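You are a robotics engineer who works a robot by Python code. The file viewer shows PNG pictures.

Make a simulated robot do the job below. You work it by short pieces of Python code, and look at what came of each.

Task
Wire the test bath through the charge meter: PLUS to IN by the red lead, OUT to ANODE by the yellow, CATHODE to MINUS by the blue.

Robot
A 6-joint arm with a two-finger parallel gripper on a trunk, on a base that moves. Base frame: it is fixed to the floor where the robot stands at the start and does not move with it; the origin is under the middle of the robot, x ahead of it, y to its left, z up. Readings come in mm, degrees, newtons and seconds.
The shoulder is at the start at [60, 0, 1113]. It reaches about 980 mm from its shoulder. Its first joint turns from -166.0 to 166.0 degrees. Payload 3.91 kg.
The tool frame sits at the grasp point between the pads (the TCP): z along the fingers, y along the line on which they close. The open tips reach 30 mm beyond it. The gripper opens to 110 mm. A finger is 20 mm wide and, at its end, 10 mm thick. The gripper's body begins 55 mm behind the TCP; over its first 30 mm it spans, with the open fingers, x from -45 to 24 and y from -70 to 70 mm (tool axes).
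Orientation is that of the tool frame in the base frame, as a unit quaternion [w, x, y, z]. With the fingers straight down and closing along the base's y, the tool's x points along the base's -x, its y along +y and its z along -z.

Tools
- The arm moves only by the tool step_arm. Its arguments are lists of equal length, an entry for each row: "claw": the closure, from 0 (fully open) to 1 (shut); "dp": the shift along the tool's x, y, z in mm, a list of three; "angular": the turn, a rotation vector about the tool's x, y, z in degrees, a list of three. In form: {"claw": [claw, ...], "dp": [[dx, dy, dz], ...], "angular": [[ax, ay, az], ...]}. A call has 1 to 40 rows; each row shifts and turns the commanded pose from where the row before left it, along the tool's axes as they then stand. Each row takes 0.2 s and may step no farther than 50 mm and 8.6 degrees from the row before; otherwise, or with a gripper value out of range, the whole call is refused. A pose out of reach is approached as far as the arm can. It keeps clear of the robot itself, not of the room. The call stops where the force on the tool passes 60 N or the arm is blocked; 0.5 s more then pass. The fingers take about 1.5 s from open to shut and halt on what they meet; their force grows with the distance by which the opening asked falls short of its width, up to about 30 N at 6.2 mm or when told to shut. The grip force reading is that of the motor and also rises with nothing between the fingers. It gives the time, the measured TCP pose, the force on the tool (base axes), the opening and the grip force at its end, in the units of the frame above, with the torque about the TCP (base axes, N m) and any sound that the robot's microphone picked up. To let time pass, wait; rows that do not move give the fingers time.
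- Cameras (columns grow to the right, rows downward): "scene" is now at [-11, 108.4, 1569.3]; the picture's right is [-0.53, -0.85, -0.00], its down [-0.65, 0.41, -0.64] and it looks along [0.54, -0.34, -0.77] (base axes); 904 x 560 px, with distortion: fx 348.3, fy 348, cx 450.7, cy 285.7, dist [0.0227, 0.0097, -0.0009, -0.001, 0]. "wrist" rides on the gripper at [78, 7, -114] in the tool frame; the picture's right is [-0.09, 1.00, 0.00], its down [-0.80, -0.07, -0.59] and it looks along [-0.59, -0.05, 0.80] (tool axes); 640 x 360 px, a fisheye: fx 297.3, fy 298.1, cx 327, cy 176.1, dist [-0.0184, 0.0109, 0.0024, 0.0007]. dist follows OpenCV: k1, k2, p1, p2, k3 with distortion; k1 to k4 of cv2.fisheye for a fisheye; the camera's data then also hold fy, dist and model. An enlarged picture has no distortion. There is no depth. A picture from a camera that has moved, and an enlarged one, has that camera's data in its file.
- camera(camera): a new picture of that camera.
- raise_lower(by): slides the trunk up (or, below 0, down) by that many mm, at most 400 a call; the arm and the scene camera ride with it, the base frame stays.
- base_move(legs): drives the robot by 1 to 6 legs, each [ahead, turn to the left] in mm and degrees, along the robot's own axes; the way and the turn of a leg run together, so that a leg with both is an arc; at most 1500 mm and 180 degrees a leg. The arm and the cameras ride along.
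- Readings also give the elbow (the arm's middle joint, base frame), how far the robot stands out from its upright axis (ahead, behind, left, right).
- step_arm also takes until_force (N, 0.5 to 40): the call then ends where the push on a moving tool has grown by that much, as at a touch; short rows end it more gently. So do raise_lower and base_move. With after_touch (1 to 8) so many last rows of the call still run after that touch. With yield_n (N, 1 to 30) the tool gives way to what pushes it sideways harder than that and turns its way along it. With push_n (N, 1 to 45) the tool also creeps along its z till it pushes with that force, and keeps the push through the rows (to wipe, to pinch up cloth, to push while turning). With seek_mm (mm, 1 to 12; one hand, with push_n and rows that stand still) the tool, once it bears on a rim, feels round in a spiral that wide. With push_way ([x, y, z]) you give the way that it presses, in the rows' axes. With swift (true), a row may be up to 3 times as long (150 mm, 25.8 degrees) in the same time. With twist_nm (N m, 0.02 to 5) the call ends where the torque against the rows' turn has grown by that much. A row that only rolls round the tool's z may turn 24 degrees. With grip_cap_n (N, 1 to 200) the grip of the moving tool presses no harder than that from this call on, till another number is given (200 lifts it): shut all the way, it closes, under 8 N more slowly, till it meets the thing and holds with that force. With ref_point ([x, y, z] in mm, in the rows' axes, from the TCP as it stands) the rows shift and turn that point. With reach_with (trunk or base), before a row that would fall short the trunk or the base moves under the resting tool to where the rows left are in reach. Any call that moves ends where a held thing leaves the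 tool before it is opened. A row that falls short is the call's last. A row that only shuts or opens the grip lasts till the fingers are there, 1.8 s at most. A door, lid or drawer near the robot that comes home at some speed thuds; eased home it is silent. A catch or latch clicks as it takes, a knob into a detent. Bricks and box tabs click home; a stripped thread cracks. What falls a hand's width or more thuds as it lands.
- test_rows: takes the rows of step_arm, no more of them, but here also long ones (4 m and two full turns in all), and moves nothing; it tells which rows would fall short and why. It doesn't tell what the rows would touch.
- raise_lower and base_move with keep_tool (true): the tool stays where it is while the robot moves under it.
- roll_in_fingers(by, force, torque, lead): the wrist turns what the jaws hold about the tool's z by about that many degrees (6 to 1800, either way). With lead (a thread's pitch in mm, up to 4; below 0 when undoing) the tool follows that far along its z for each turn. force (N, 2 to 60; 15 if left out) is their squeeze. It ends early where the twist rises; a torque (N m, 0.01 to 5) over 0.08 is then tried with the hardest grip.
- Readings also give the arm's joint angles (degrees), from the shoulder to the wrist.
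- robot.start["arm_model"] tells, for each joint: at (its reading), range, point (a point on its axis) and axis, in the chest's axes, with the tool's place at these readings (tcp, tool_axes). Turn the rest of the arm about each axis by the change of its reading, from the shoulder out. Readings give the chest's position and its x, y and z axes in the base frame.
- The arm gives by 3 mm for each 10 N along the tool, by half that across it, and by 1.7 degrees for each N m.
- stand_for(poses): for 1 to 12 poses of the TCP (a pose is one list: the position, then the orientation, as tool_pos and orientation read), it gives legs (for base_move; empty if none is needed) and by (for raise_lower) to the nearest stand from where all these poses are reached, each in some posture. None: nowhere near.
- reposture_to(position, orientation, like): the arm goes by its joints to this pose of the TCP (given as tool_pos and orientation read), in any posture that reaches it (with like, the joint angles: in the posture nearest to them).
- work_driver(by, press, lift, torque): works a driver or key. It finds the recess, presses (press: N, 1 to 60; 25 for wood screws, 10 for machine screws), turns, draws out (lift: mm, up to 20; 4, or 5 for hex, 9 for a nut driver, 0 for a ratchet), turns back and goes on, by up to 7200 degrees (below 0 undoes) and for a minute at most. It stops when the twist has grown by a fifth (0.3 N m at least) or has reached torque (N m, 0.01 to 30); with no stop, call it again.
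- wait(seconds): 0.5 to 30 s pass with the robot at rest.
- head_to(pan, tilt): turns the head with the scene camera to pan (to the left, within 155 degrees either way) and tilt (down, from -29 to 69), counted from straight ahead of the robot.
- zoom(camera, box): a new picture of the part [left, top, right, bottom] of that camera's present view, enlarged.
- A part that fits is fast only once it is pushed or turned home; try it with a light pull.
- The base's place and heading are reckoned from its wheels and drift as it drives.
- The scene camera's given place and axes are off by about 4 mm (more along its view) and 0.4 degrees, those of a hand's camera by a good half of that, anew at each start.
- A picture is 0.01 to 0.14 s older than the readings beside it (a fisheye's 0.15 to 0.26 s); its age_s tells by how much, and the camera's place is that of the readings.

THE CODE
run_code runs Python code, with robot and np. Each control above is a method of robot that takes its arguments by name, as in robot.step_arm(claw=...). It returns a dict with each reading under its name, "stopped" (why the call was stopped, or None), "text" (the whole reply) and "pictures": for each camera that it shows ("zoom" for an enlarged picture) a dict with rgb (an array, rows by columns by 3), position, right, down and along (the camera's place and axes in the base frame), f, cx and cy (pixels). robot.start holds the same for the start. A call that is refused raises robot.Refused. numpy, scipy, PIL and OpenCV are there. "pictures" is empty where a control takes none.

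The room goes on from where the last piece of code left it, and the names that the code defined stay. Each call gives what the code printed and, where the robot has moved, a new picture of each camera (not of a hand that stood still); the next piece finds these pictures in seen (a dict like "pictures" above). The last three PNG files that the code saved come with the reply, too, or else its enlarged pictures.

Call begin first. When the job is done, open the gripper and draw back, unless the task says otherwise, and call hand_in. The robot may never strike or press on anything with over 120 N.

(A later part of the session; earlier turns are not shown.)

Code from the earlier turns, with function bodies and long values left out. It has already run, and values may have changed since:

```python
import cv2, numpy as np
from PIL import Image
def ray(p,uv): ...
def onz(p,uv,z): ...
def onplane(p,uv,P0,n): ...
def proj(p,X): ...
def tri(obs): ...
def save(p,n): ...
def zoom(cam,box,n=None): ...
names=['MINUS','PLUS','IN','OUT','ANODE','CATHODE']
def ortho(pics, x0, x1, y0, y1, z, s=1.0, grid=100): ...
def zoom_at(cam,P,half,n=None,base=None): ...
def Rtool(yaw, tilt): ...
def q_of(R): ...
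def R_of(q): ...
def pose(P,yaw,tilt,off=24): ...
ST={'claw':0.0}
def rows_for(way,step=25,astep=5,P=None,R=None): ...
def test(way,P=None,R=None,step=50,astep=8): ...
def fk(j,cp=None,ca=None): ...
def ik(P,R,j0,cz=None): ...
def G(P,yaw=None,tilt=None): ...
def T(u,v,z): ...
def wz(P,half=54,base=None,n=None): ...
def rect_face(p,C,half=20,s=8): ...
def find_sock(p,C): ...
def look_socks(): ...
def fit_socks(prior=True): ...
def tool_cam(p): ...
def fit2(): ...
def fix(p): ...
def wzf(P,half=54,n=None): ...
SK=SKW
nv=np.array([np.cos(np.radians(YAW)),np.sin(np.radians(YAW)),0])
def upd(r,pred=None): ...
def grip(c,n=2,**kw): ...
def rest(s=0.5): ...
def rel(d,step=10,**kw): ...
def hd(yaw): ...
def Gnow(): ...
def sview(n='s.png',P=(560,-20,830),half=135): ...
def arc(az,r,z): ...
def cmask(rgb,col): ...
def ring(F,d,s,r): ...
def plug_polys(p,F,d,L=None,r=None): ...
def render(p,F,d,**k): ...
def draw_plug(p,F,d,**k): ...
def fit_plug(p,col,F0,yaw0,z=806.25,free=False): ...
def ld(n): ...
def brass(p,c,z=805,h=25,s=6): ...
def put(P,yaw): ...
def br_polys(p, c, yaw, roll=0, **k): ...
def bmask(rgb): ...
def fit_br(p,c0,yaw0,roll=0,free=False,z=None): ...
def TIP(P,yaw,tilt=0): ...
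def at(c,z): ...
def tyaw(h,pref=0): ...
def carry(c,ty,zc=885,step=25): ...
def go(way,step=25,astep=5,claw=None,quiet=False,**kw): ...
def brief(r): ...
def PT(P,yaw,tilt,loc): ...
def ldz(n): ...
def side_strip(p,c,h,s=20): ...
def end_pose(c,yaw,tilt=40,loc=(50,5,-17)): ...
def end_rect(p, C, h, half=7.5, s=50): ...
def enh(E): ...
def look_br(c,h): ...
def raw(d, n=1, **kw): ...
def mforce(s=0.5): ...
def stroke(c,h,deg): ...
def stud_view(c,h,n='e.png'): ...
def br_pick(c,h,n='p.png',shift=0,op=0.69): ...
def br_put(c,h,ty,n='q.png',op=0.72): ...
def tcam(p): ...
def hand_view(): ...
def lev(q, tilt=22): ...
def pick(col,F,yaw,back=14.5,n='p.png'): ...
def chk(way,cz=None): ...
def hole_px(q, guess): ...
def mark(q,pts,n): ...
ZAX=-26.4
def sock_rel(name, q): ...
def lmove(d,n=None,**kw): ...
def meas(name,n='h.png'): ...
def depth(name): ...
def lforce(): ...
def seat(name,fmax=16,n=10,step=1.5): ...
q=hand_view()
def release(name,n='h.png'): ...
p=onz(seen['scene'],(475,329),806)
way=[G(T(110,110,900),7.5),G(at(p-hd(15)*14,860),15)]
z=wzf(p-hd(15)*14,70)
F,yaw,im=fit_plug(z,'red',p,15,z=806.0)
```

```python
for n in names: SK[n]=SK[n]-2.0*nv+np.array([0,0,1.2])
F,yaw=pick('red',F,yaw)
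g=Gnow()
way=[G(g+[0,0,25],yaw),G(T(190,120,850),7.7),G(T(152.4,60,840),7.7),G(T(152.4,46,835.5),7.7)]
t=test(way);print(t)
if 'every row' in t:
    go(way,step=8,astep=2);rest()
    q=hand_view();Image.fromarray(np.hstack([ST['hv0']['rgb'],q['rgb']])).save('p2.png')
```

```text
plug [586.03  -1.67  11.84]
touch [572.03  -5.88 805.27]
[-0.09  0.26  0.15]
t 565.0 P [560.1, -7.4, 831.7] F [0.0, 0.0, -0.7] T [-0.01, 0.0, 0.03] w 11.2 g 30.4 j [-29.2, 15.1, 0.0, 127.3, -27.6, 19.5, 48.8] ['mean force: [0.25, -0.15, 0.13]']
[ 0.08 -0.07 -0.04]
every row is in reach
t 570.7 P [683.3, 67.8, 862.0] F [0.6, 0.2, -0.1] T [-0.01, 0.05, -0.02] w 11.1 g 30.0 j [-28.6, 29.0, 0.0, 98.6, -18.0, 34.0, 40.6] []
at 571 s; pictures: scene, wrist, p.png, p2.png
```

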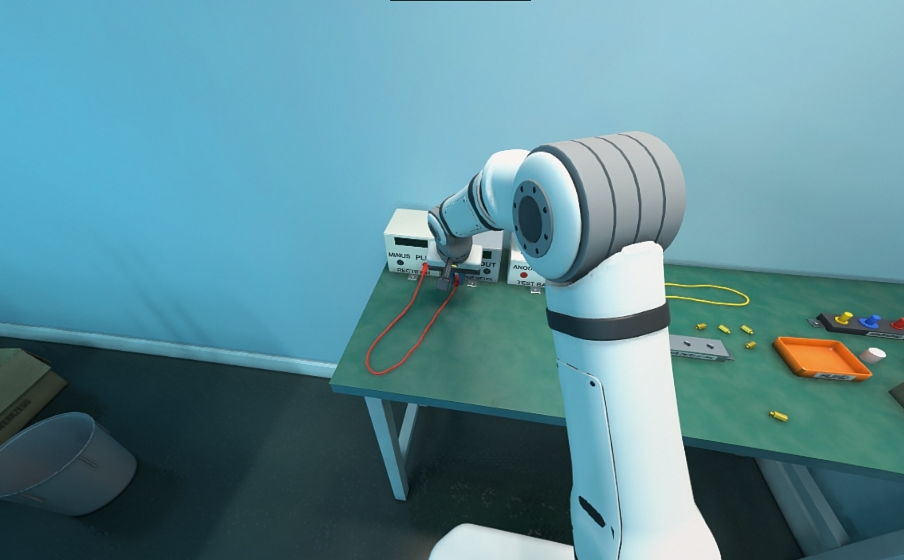

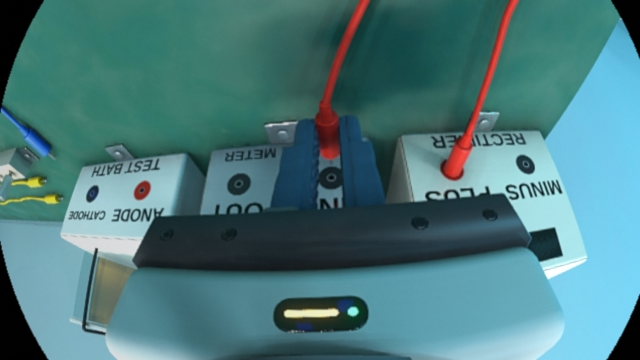

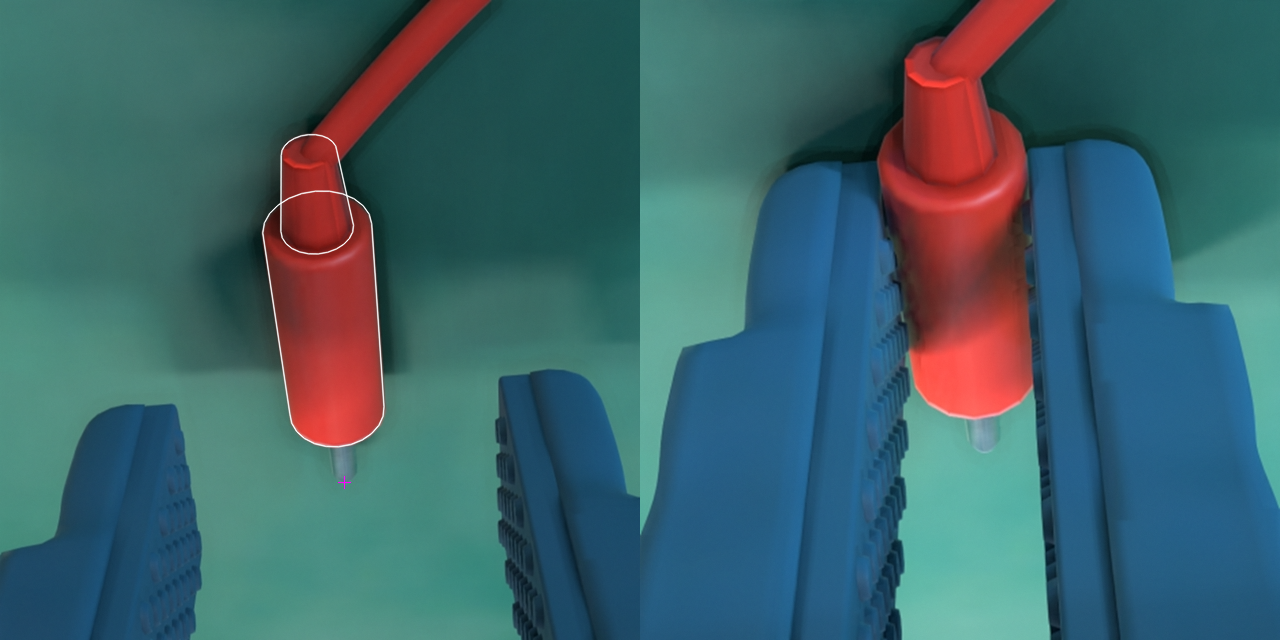

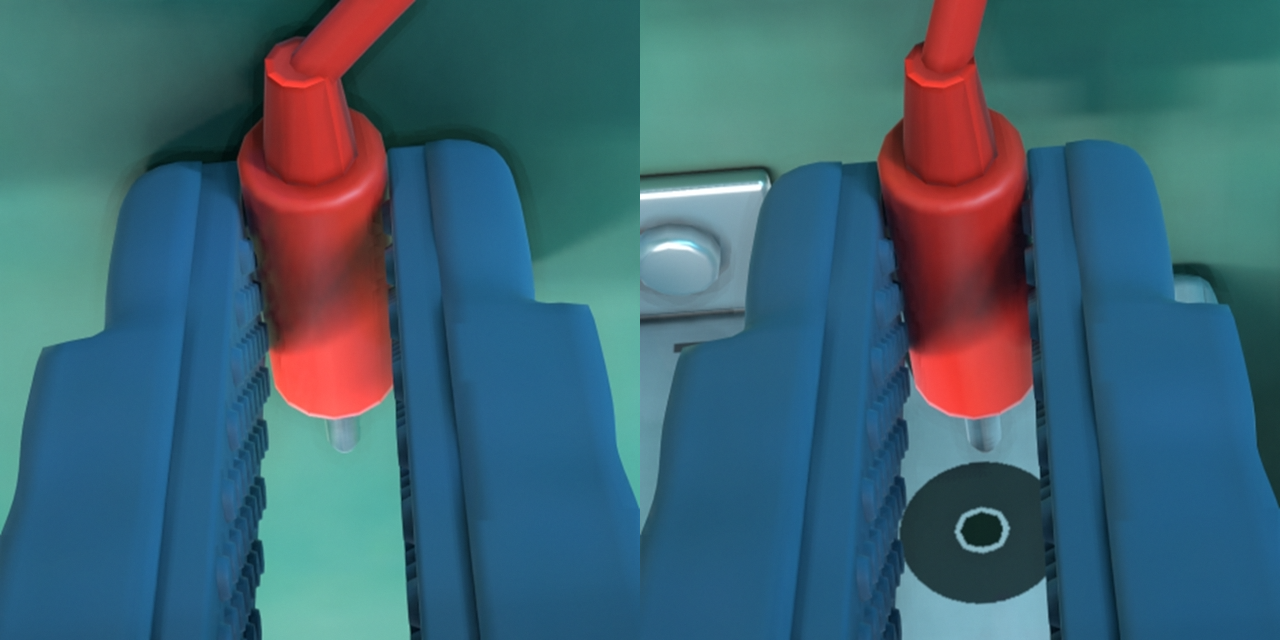

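```python
brief(rest())
q=hand_view()
TIPC=onz(lev(q),(344,434),ZAX+0.2);print(TIPC)
e,i0=meas('IN')
lmove([e[0]-13,e[1],e[2]]);e,i1=meas('IN')
lmove([e[0]-7.5,e[1]*0.8,e[2]*0.7],3);e,i2=meas('IN')
Image.fromarray(np.hstack([i1,i2])).save('h.png')
```

```text
t 571.7 P [683.0, 68.0, 862.3] F [0.2, 0.5, 0.8] T [0.0, -0.02, -0.02] w 11.1 g 29.4 j [-28.6, 29.0, 0.0, 98.6, -18.1, 34.0, 40.7] ['mean force: [0.04, 0.13, -0.21]']
[ 36.67  -0.21 -26.2 ]
pred [20.66 -0.7  -0.55] seen [20.66 -1.65 -1.42] px [-3. 95.] F [-0.54  0.48 -0.02]
pred [12.05  0.21  0.85] seen [12.05  0.59 -0.4 ] px [13. 60.] F [-0.34  0.11 -0.17]
pred [ 8.38 -1.14  1.18] seen [ 8.38 -0.96 -0.45] px [-4. 42.] F [-0.17 -0.33 -0.23]
at 575 s; pictures: scene, wrist, h.png
```

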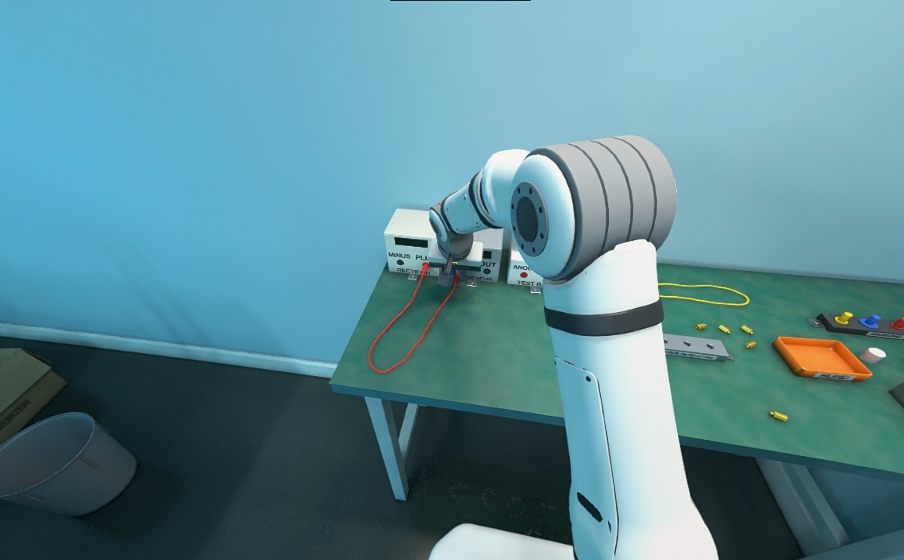

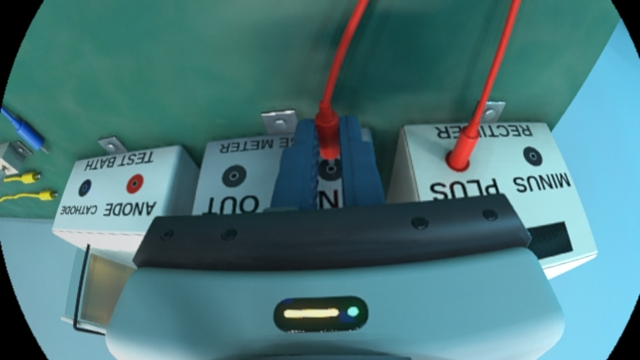

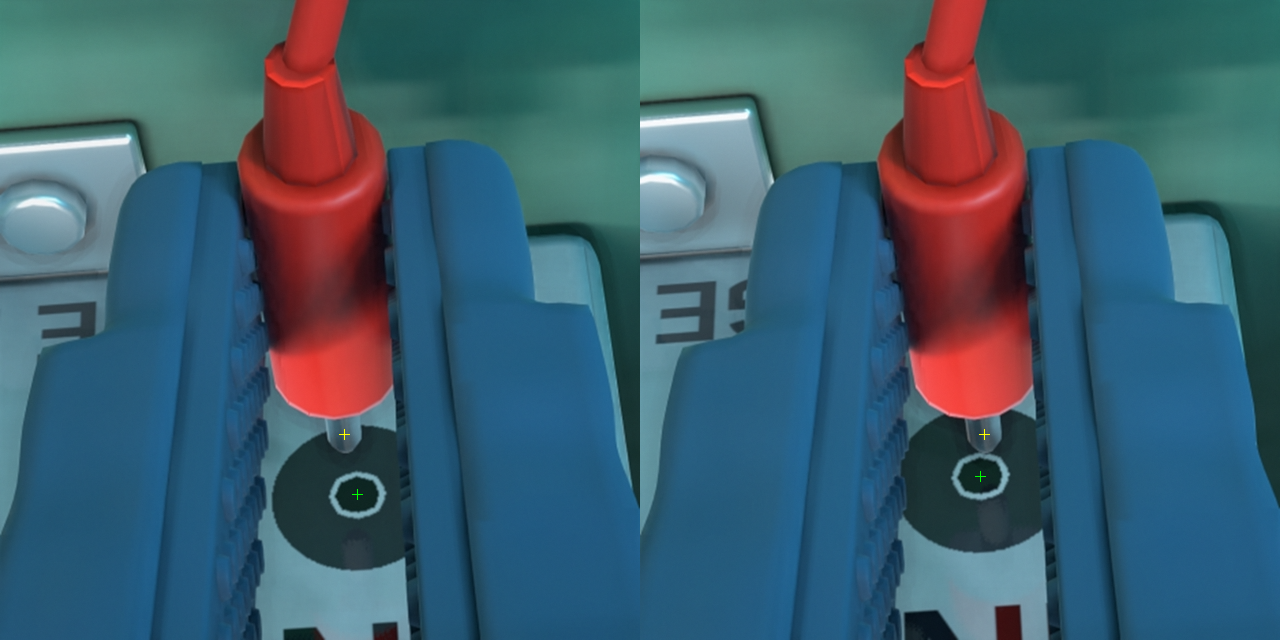

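```python
lmove([3.5,-0.55,0.0],4);e,i1=meas('IN')
r=lmove([9,np.clip(e[1]*0.5,-.5,.5),0],12,until_force=6);brief(r);print(depth('IN'),lforce())
q=hand_view();Image.fromarray(np.hstack([i1,q['rgb']])).save('h.png')
```

```text
pred [ 6.33 -0.41  0.94] seen [ 6.33 -0.68 -1.2 ] px [-3. 25.] F [-0.01 -0.15 -0.19]
t 579.3 P [706.9, 71.1, 862.1] F [-3.5, -0.7, 2.6] T [-0.02, 0.0, -0.03] w 11.1 g 30.4 j [-27.4, 31.5, 0.0, 94.2, -16.8, 35.5, 38.3] []
[-3.06 -0.19  0.2 ] [-3.38 -0.78  2.26]
at 580 s; pictures: scene, wrist, h.png
```

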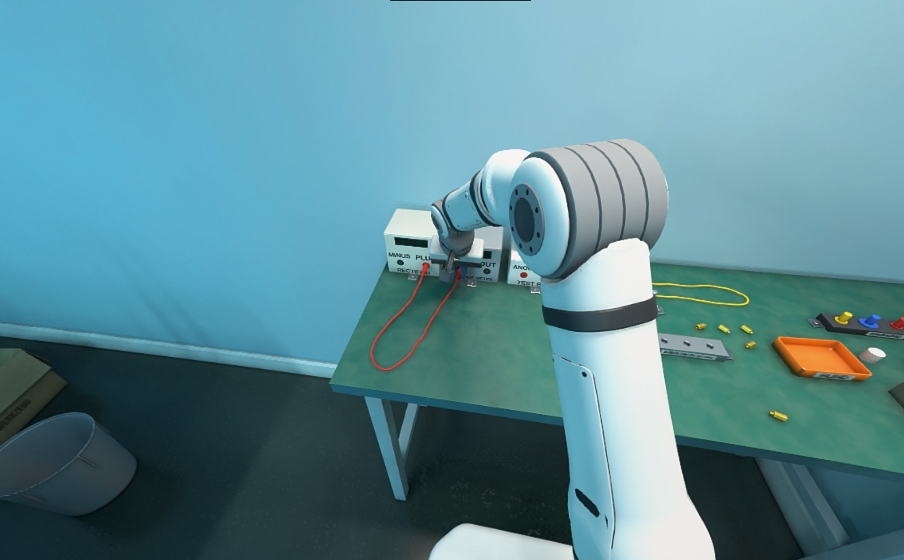

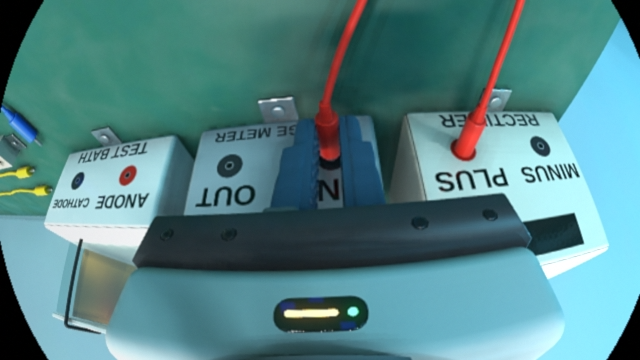

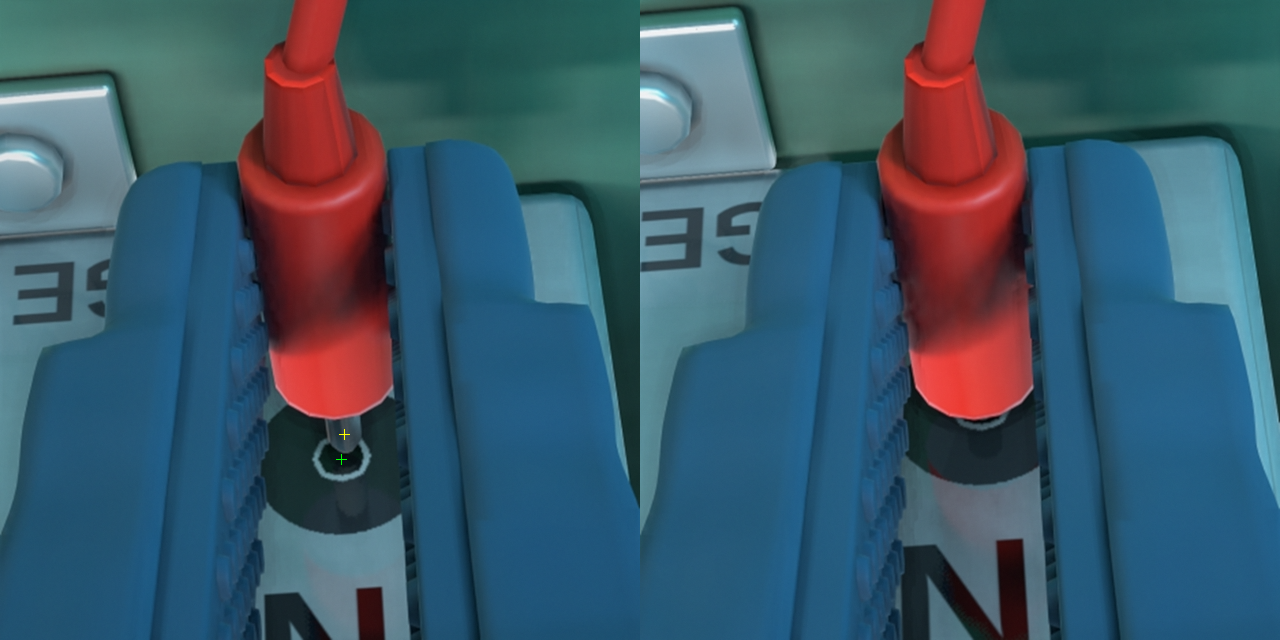

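```python
seat('IN',fmax=18,n=13)
q=hand_view();save(q,'h.png')
```

```text
depth [-3.43 -0.27 -0.35] F [-2.85 -1.02  1.93] []
depth [-4.02  0.42 -0.25] F [-4.99 -1.19  2.52] []
depth [-4.84 -0.45 -0.76] F [-7.88  0.84  2.06] []
depth [-5.08  0.03 -0.53] F [-9.69  0.78  1.51] []
depth [-5.64  0.13 -0.64] F [-11.38   0.95   1.66] []
depth [-7.76  0.26 -1.18] F [-9.03  1.13  1.29] []
depth [-9.64 -0.17 -0.7 ] F [-9.    1.29  1.01] []
depth [-10.09  -0.32  -0.62] F [-11.04   1.32   0.76] []
depth [-10.17  -0.38  -0.56] F [-16.03   0.33   0.87] []
depth [-10.22  -0.33  -0.58] F [-19.13  -0.26   0.71] []
at 590 s; pictures: scene, wrist, h.png
```

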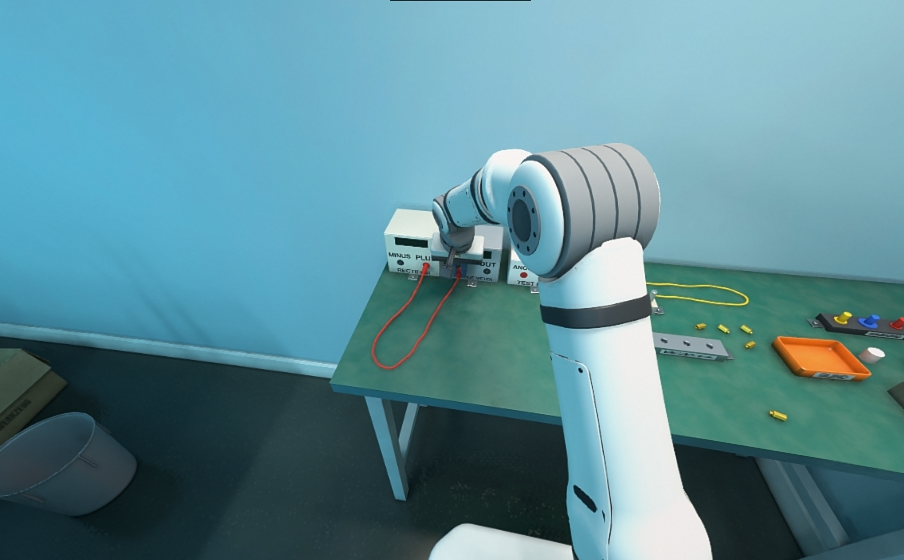

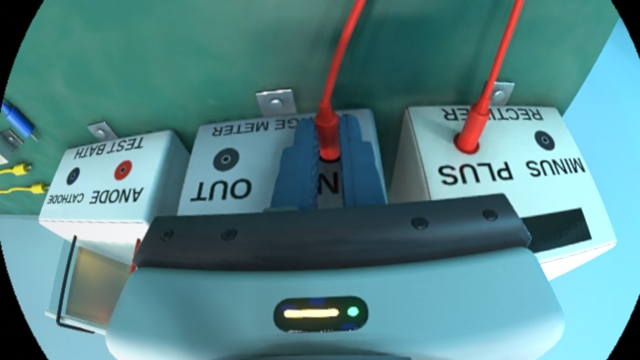

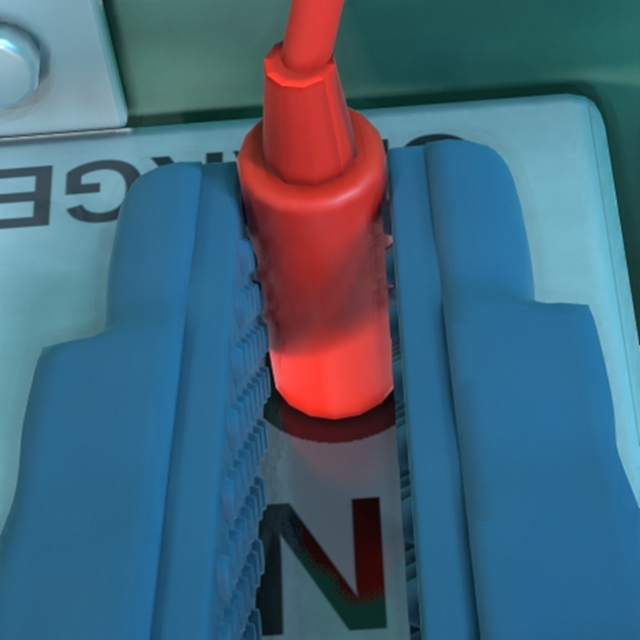

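```python
release('IN')
way=[G(T(200,130,960),7.7),G((690,-250,1000),50),G((760,-320,1000),97),G((840,-318,960),97)]
t=test(way+[G((851,-310,806),97)]);print(t)
if 'every row' in t:
    go(way,step=20,astep=4,claw=0.69);rest()
    z=wzf((851,-305,806),70)
    F,yaw,im=fit_plug(z,'yellow',(849,-290),97,z=806.0);Image.fromarray(im).save('z1.png')
    b=fix(robot.camera(camera='wrist')['pictures']['wrist'])
    Image.fromarray(ortho([b],700,1000,-420,-120,800,2.5,50)).save('o.png')
```

```text
pull [ 2.51  0.24 -2.07] [-9.56 -0.3  -0.37]
[-0.84 -0.13 -4.11]
t 599.6 P [713.1, 72.1, 862.4] F [0.1, -0.1, -0.5] T [0.02, 0.0, 0.01] w 17.9 g 0.0 j [-27.0, 32.4, 0.0, 92.5, -15.7, 36.7, 36.9] ['mean force: [-0.49, 0.07, -0.59]']
t 600.1 P [713.2, 72.2, 862.1] F [0.2, 0.5, 0.5] T [0.01, -0.02, 0.01] w 28.9 g 0.0 j [-27.0, 32.4, 0.0, 92.5, -15.7, 36.7, 36.9] ['mean force: [0.28, -0.07, 0.06]']
every row is in reach
t 611.5 P [839.7, -329.8, 987.0] F [-0.3, 0.3, -0.4] T [0.0, -0.02, -0.02] w 34.0 g 0.0 j [19.1, 50.7, 0.0, 39.4, 21.0, 97.4, -107.8] []
plug [ 844.15 -286.27   98.8 ]
at 612 s; pictures: scene, wrist, h.png, z1.png, o.png
```

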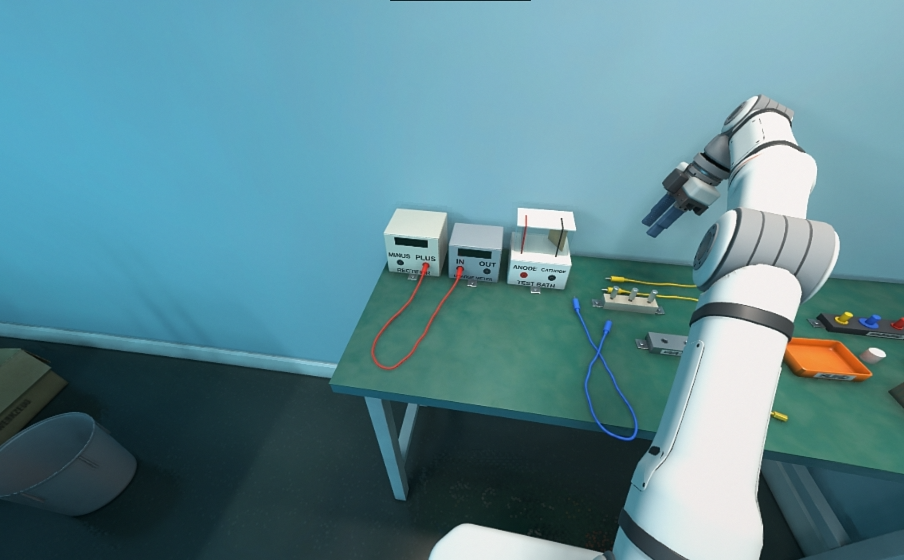

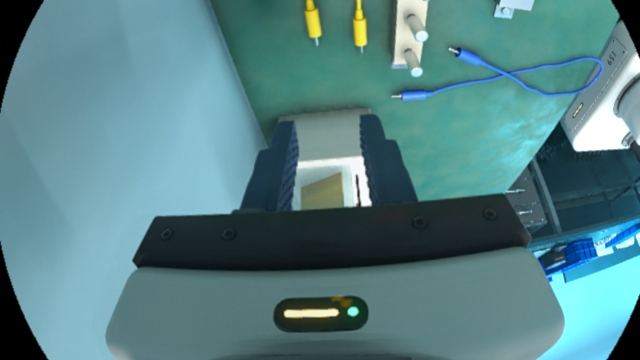

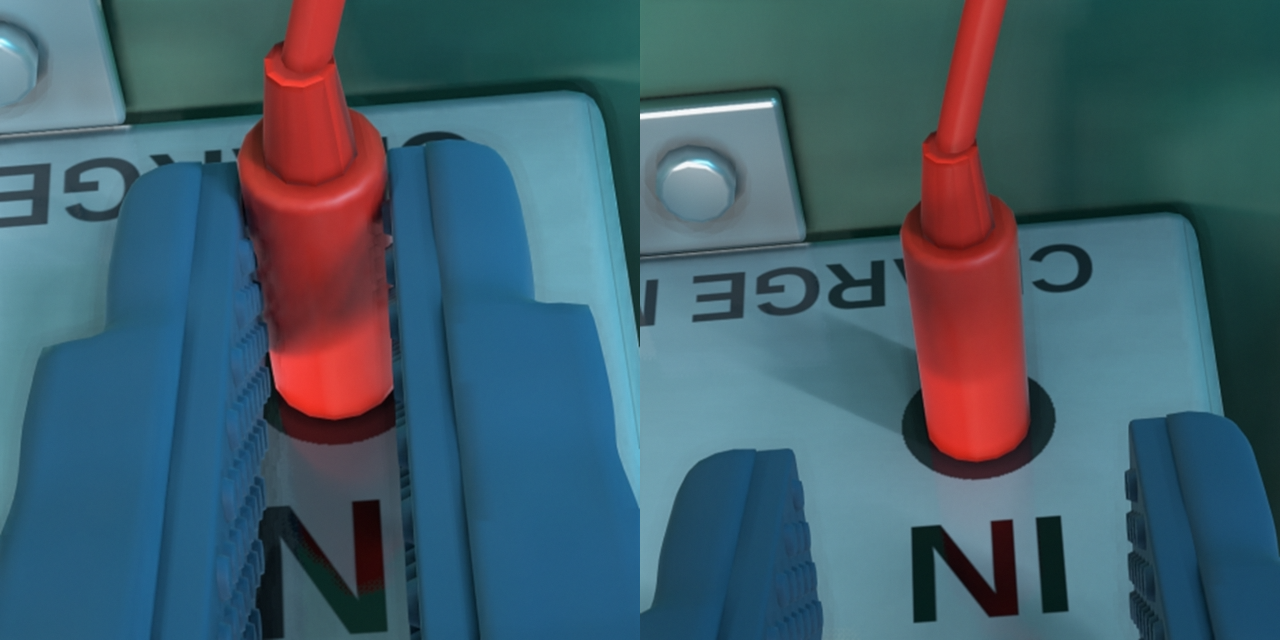

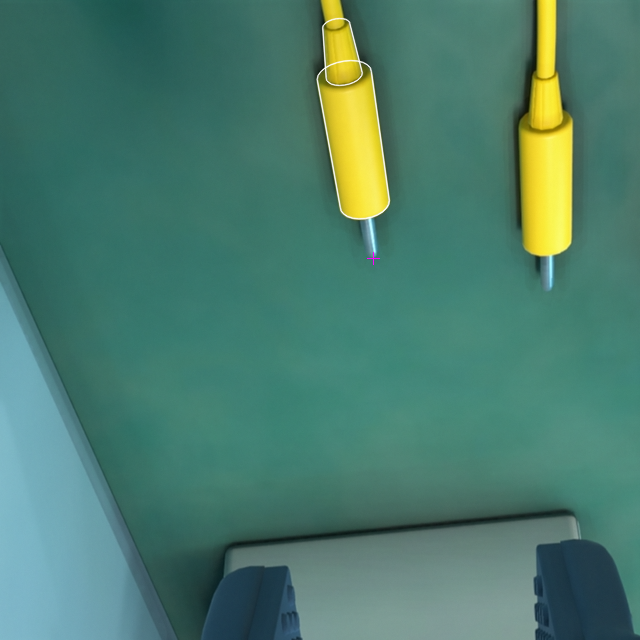

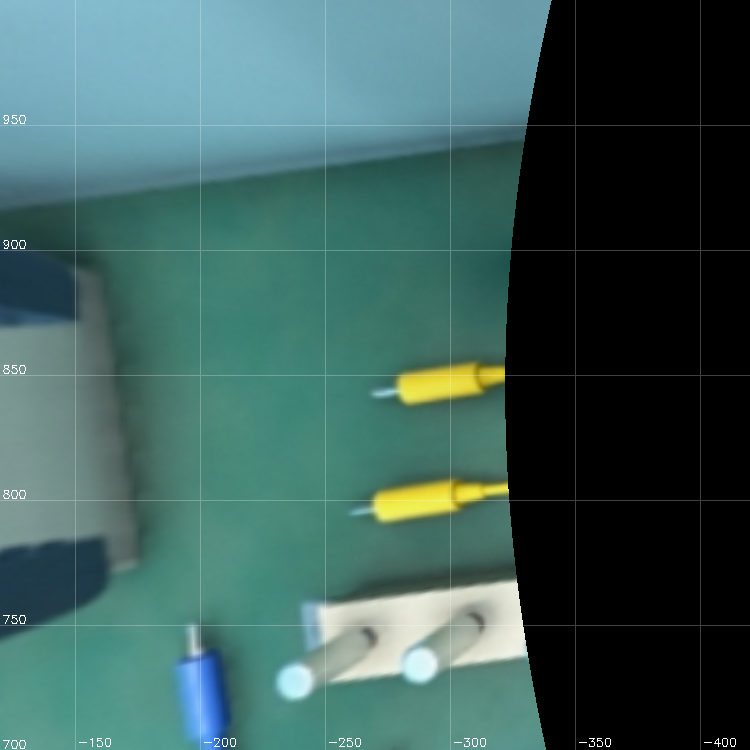

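```python
go([G(at(F-hd(yaw)*14.5,870),yaw)],step=12,quiet=True)
F,yaw=pick('yellow',F,yaw)
g=Gnow()
way=[G(g+[0,-1,20],yaw),G((849,-315,876),98,26),G((853,-350,960),96,36)]
t=test(way);print(t)
if 'every row' in t:
    go(way,step=8,astep=3)
    upd(robot.head_to(pan=-10,tilt=38));sview('s1.png',(800,-430,860),110)
```

```text
plug [ 844.12 -287.82   98.96]
touch [ 846.79 -303.32  805.55]
[ 0.   -0.13  0.21]
t 620.8 P [848.0, -312.6, 832.1] F [-0.2, -0.4, -0.8] T [0.03, 0.03, -0.03] w 10.7 g 29.6 j [17.6, 55.0, 0.0, 55.2, 21.2, 78.4, -115.7] ['mean force: [-0.15, 0.08, 0.08]']
[ 0.51 -0.01  0.12]
every row is in reach
t 626.2 P [854.5, -363.4, 977.7] F [-0.3, 0.4, -0.2] T [-0.01, 0.0, -0.01] w 10.7 g 30.3 j [24.5, 67.2, 0.0, 11.5, 34.9, 112.8, -103.3] ['out of reach, approached as far as the arm can: row 22 (row 22: the arm is stretched; short by 7.0 mm and 1.0 degrees)']
at 628 s; pictures: scene, wrist, p.png, s1.png
```

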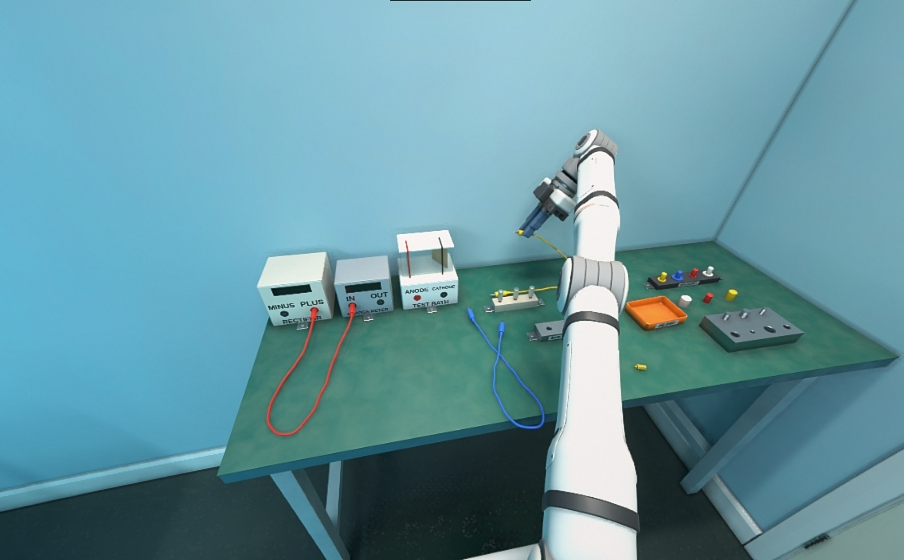

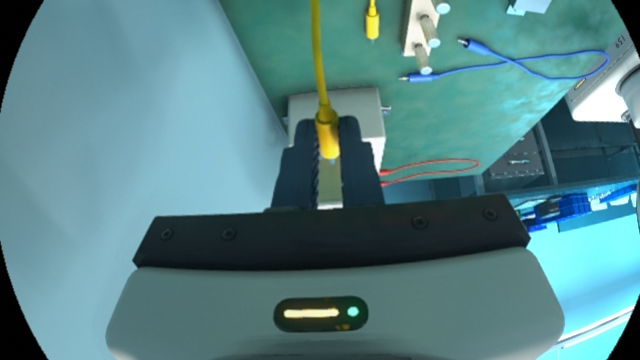

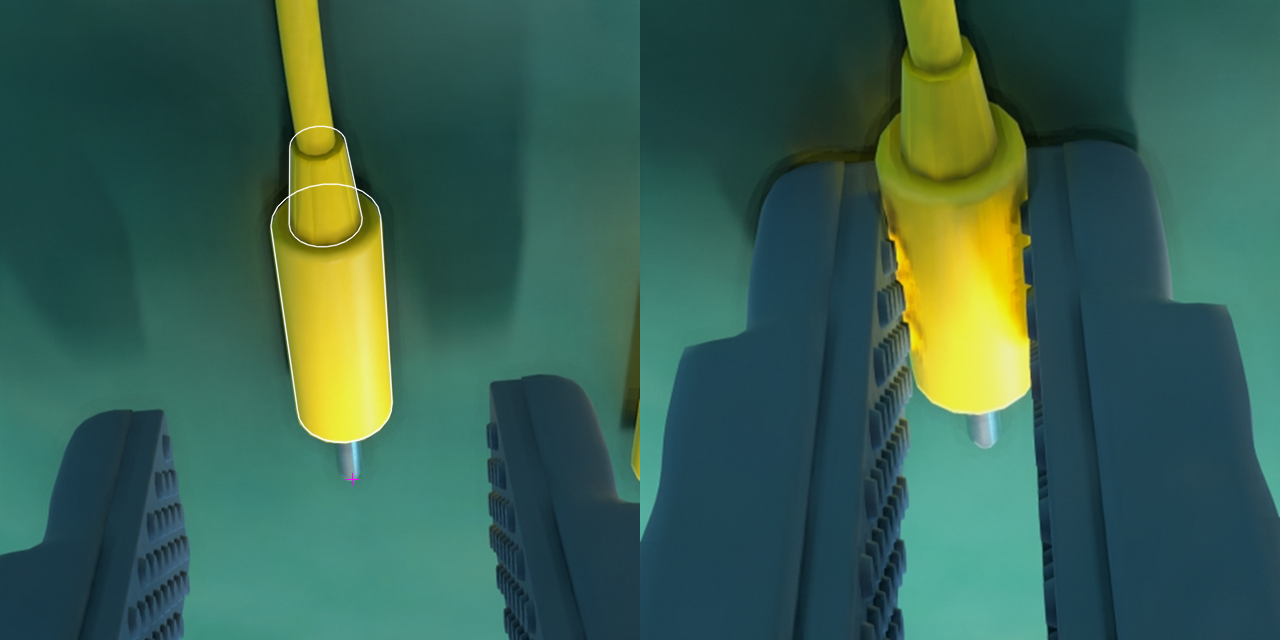

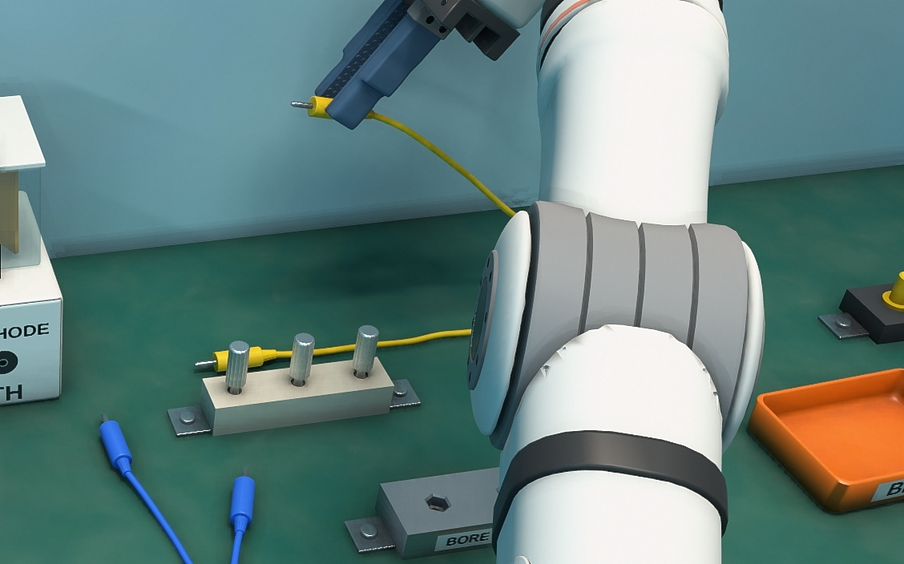

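```python
for w,cz in (([G((848,-355,965),80,34)],915),([G((855,-385,1075),68,42)],1005),([G((858,-385,1190),48,50)],1085),([G((862,-360,1380),28,55),G((862,-335,1545),18,58)],1170)): chk(w,cz)
go([G((846,-352,960),78,33)],step=6,astep=2);go([G((848,-355,965),78,34)],step=6,astep=2,quiet=True)
upd(robot.raise_lower(by=90))
way=[G((855,-385,1075),66,42)];print(test(way));go(way,step=8,astep=2)
sview('s1.png',(800,-430,900),110)
```

```text
[  26.   49.    0.   45.   34.   92. -100.] 0.0
[ 30.  47.   0.  49.  42.  86. -95.] 0.0
[ 31.  36.   0.  68.  52.  68. -89.] 0.0
[ 27.  23.   0.  74.  51.  52. -69.] 0.0
[ 22.  22.   0.  51.  33.  58. -38.] 0.0
t 630.8 P [842.4, -368.4, 983.1] F [0.3, 0.0, -1.0] T [-0.02, 0.0, 0.0] w 10.7 g 30.1 j [25.4, 47.6, 0.0, 48.5, 32.9, 88.6, -99.2] []
every row is in reach
t 637.3 P [846.7, -401.8, 1095.7] F [-0.4, 0.0, -1.0] T [0.0, 0.03, 0.02] w 10.7 g 30.1 j [30.1, 45.7, 0.0, 51.4, 42.2, 84.5, -94.4] []
at 639 s; pictures: scene, wrist, s1.png
```

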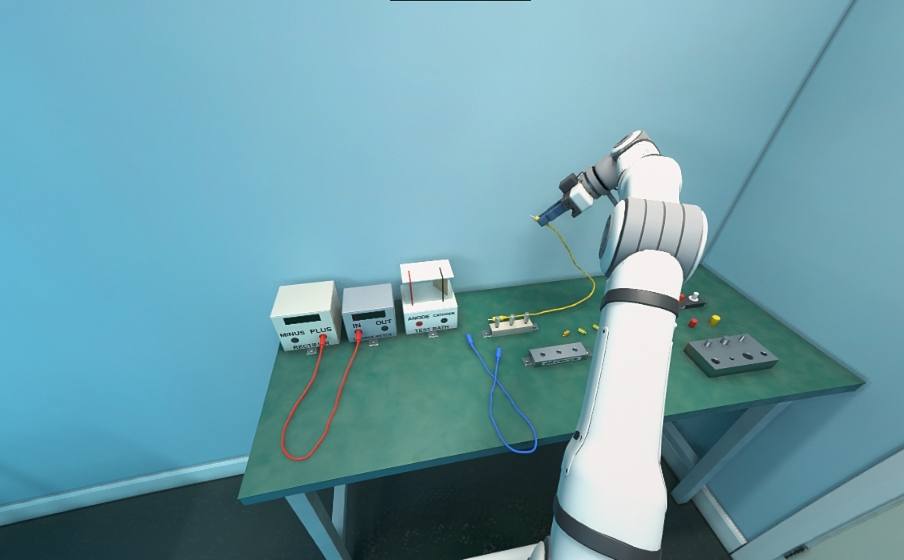

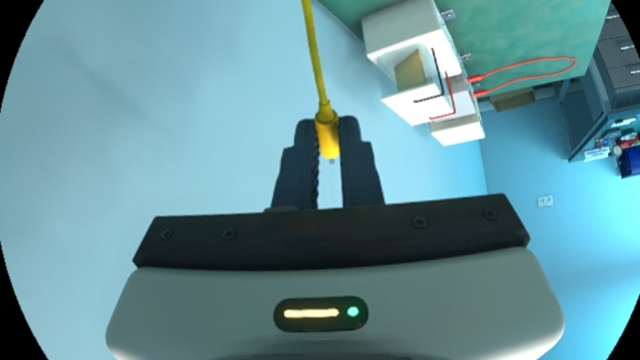

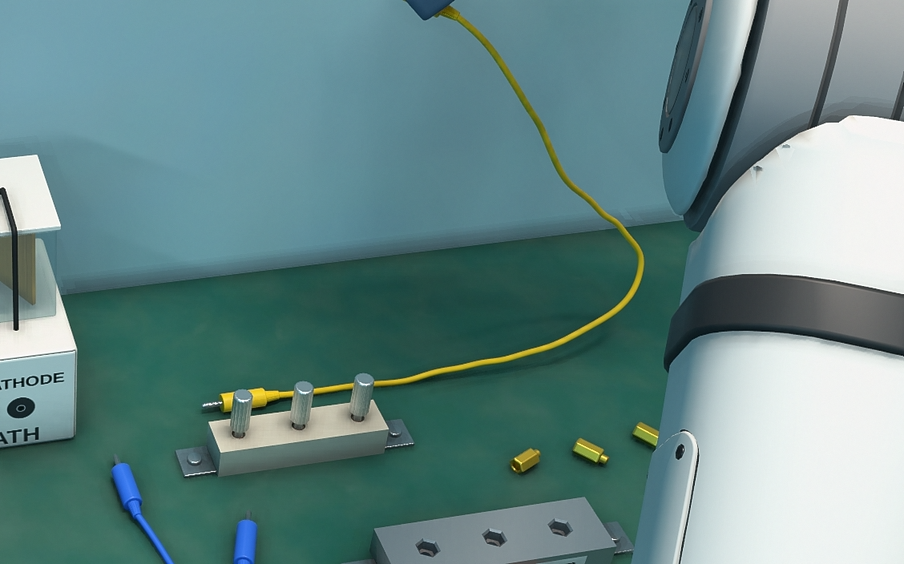

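```python
upd(robot.raise_lower(by=80))
go([G((860,-385,1190),48,50)],step=8,astep=2,quiet=True)
sview('s1.png',(800,-430,900),110)
r=upd(robot.raise_lower(by=85));print(r['trunk travel left (down, up)'])
way=[G((866,-365,1380),30,55)];print(test(way));go(way,step=8,astep=2)
sview('s2.png',(800,-400,900),100);
```

```text
[-596.0, 14.0]
every row is in reach
t 651.5 P [846.8, -377.0, 1396.9] F [0.0, 0.2, -0.4] T [-0.04, 0.0, 0.02] w 10.7 g 29.7 j [27.6, 25.2, 0.0, 71.1, 51.2, 55.0, -70.6] []
at 654 s; pictures: scene, wrist, s1.png, s2.png
```

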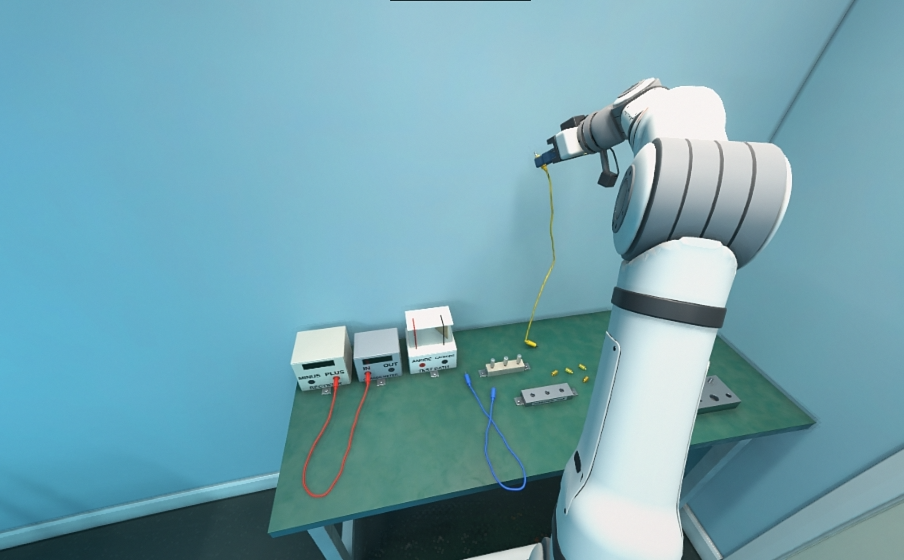

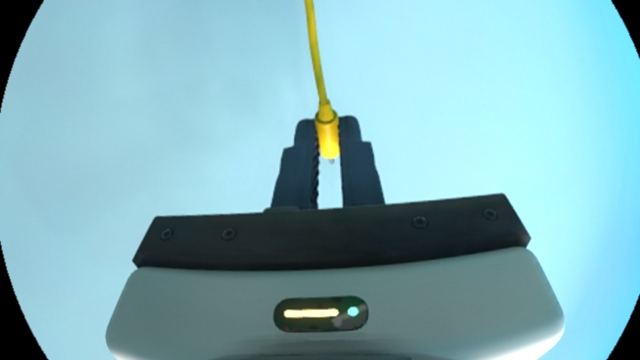

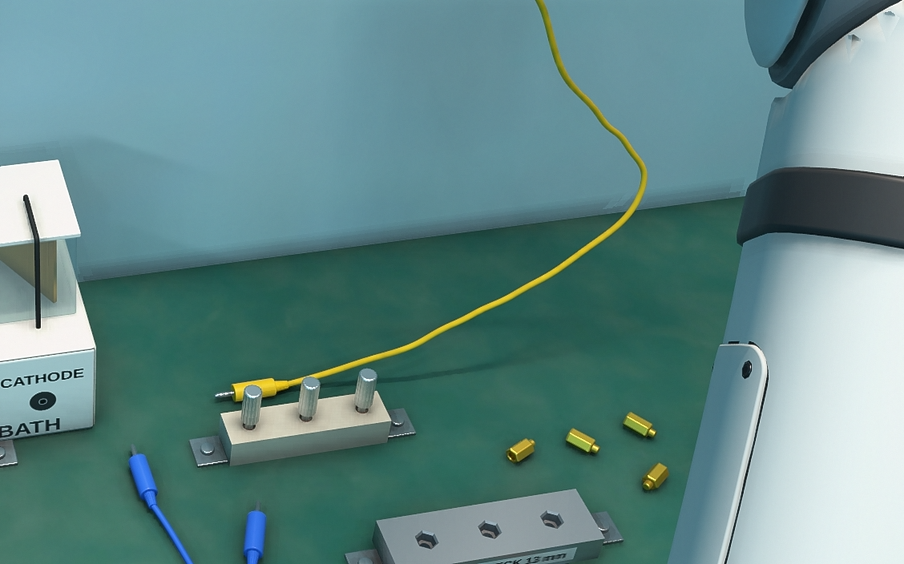

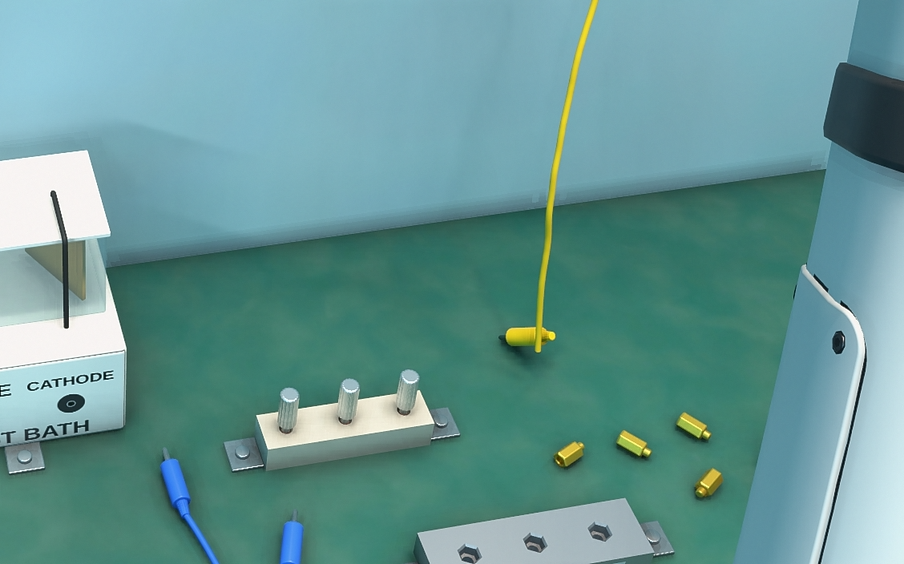

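```python
ims=[]
for i in range(3):
    rest(1.0);ims.append(cv2.resize(zoom_at('scene',(820,-420,850),60)['rgb'],(600,374)))
Image.fromarray(np.vstack(ims)).save('s1.png')
```

```text
at 660 s; pictures: scene, wrist, s1.png
```

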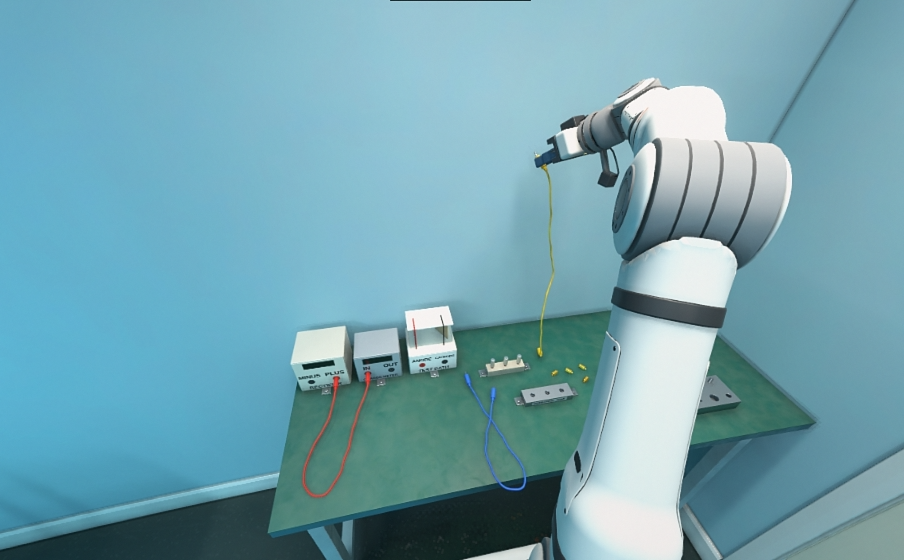

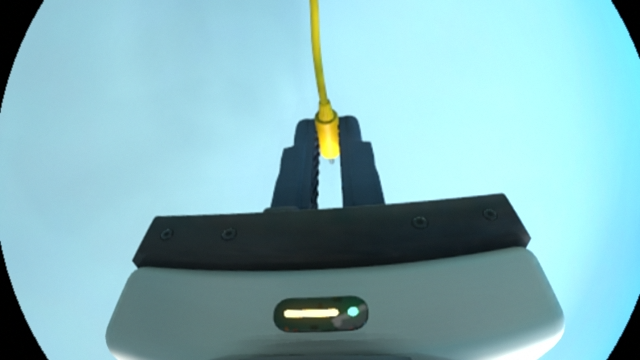

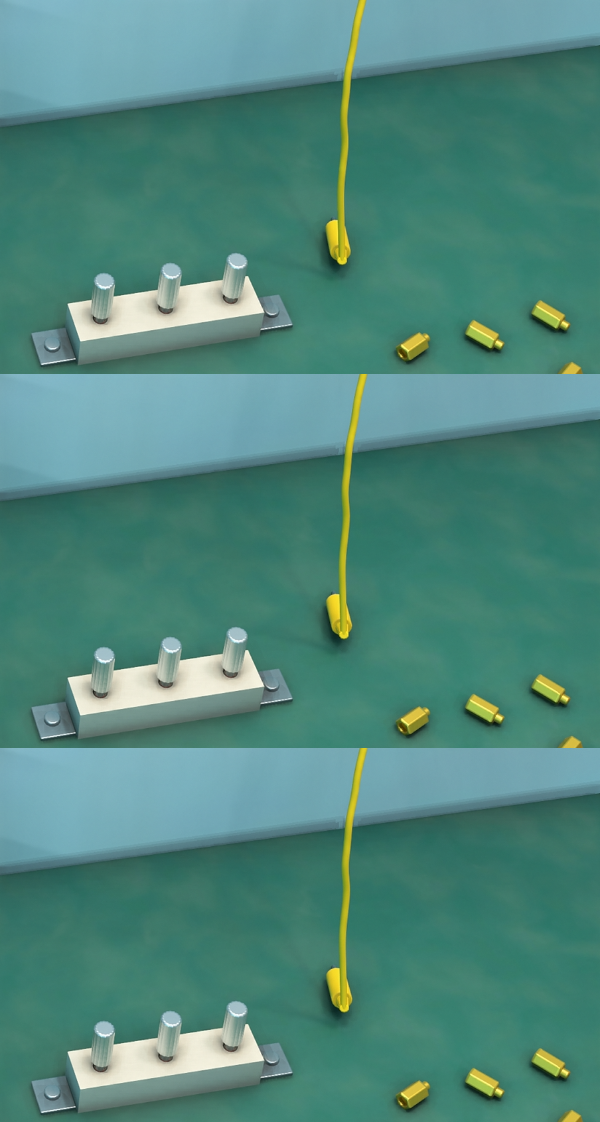

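```python
way=[G((862,-405,1420),24,56),G((858,-415,1480),18,58),G((850,-405,1560),14,58)]
t=test(way);print(t);chk(way)
if 'every row' in t:
    go(way,step=5,astep=1.5);rest(3)
    sview('s1.png',(800,-400,900),100)
```

```text
every row is in reach
[ 30.  24.   0.  67.  48.  55. -64.] 0.0
[ 30.  23.   0.  61.  43.  55. -54.] 0.0
[ 29.  24.   0.  46.  34.  63. -38.] 0.0
t 668.2 P [826.1, -410.7, 1574.0] F [0.2, 1.4, -0.3] T [0.0, 0.02, 0.01] w 10.7 g 30.5 j [28.5, 23.9, 0.0, 46.2, 34.2, 62.3, -39.0] []
at 672 s; pictures: scene, wrist, s1.png
```

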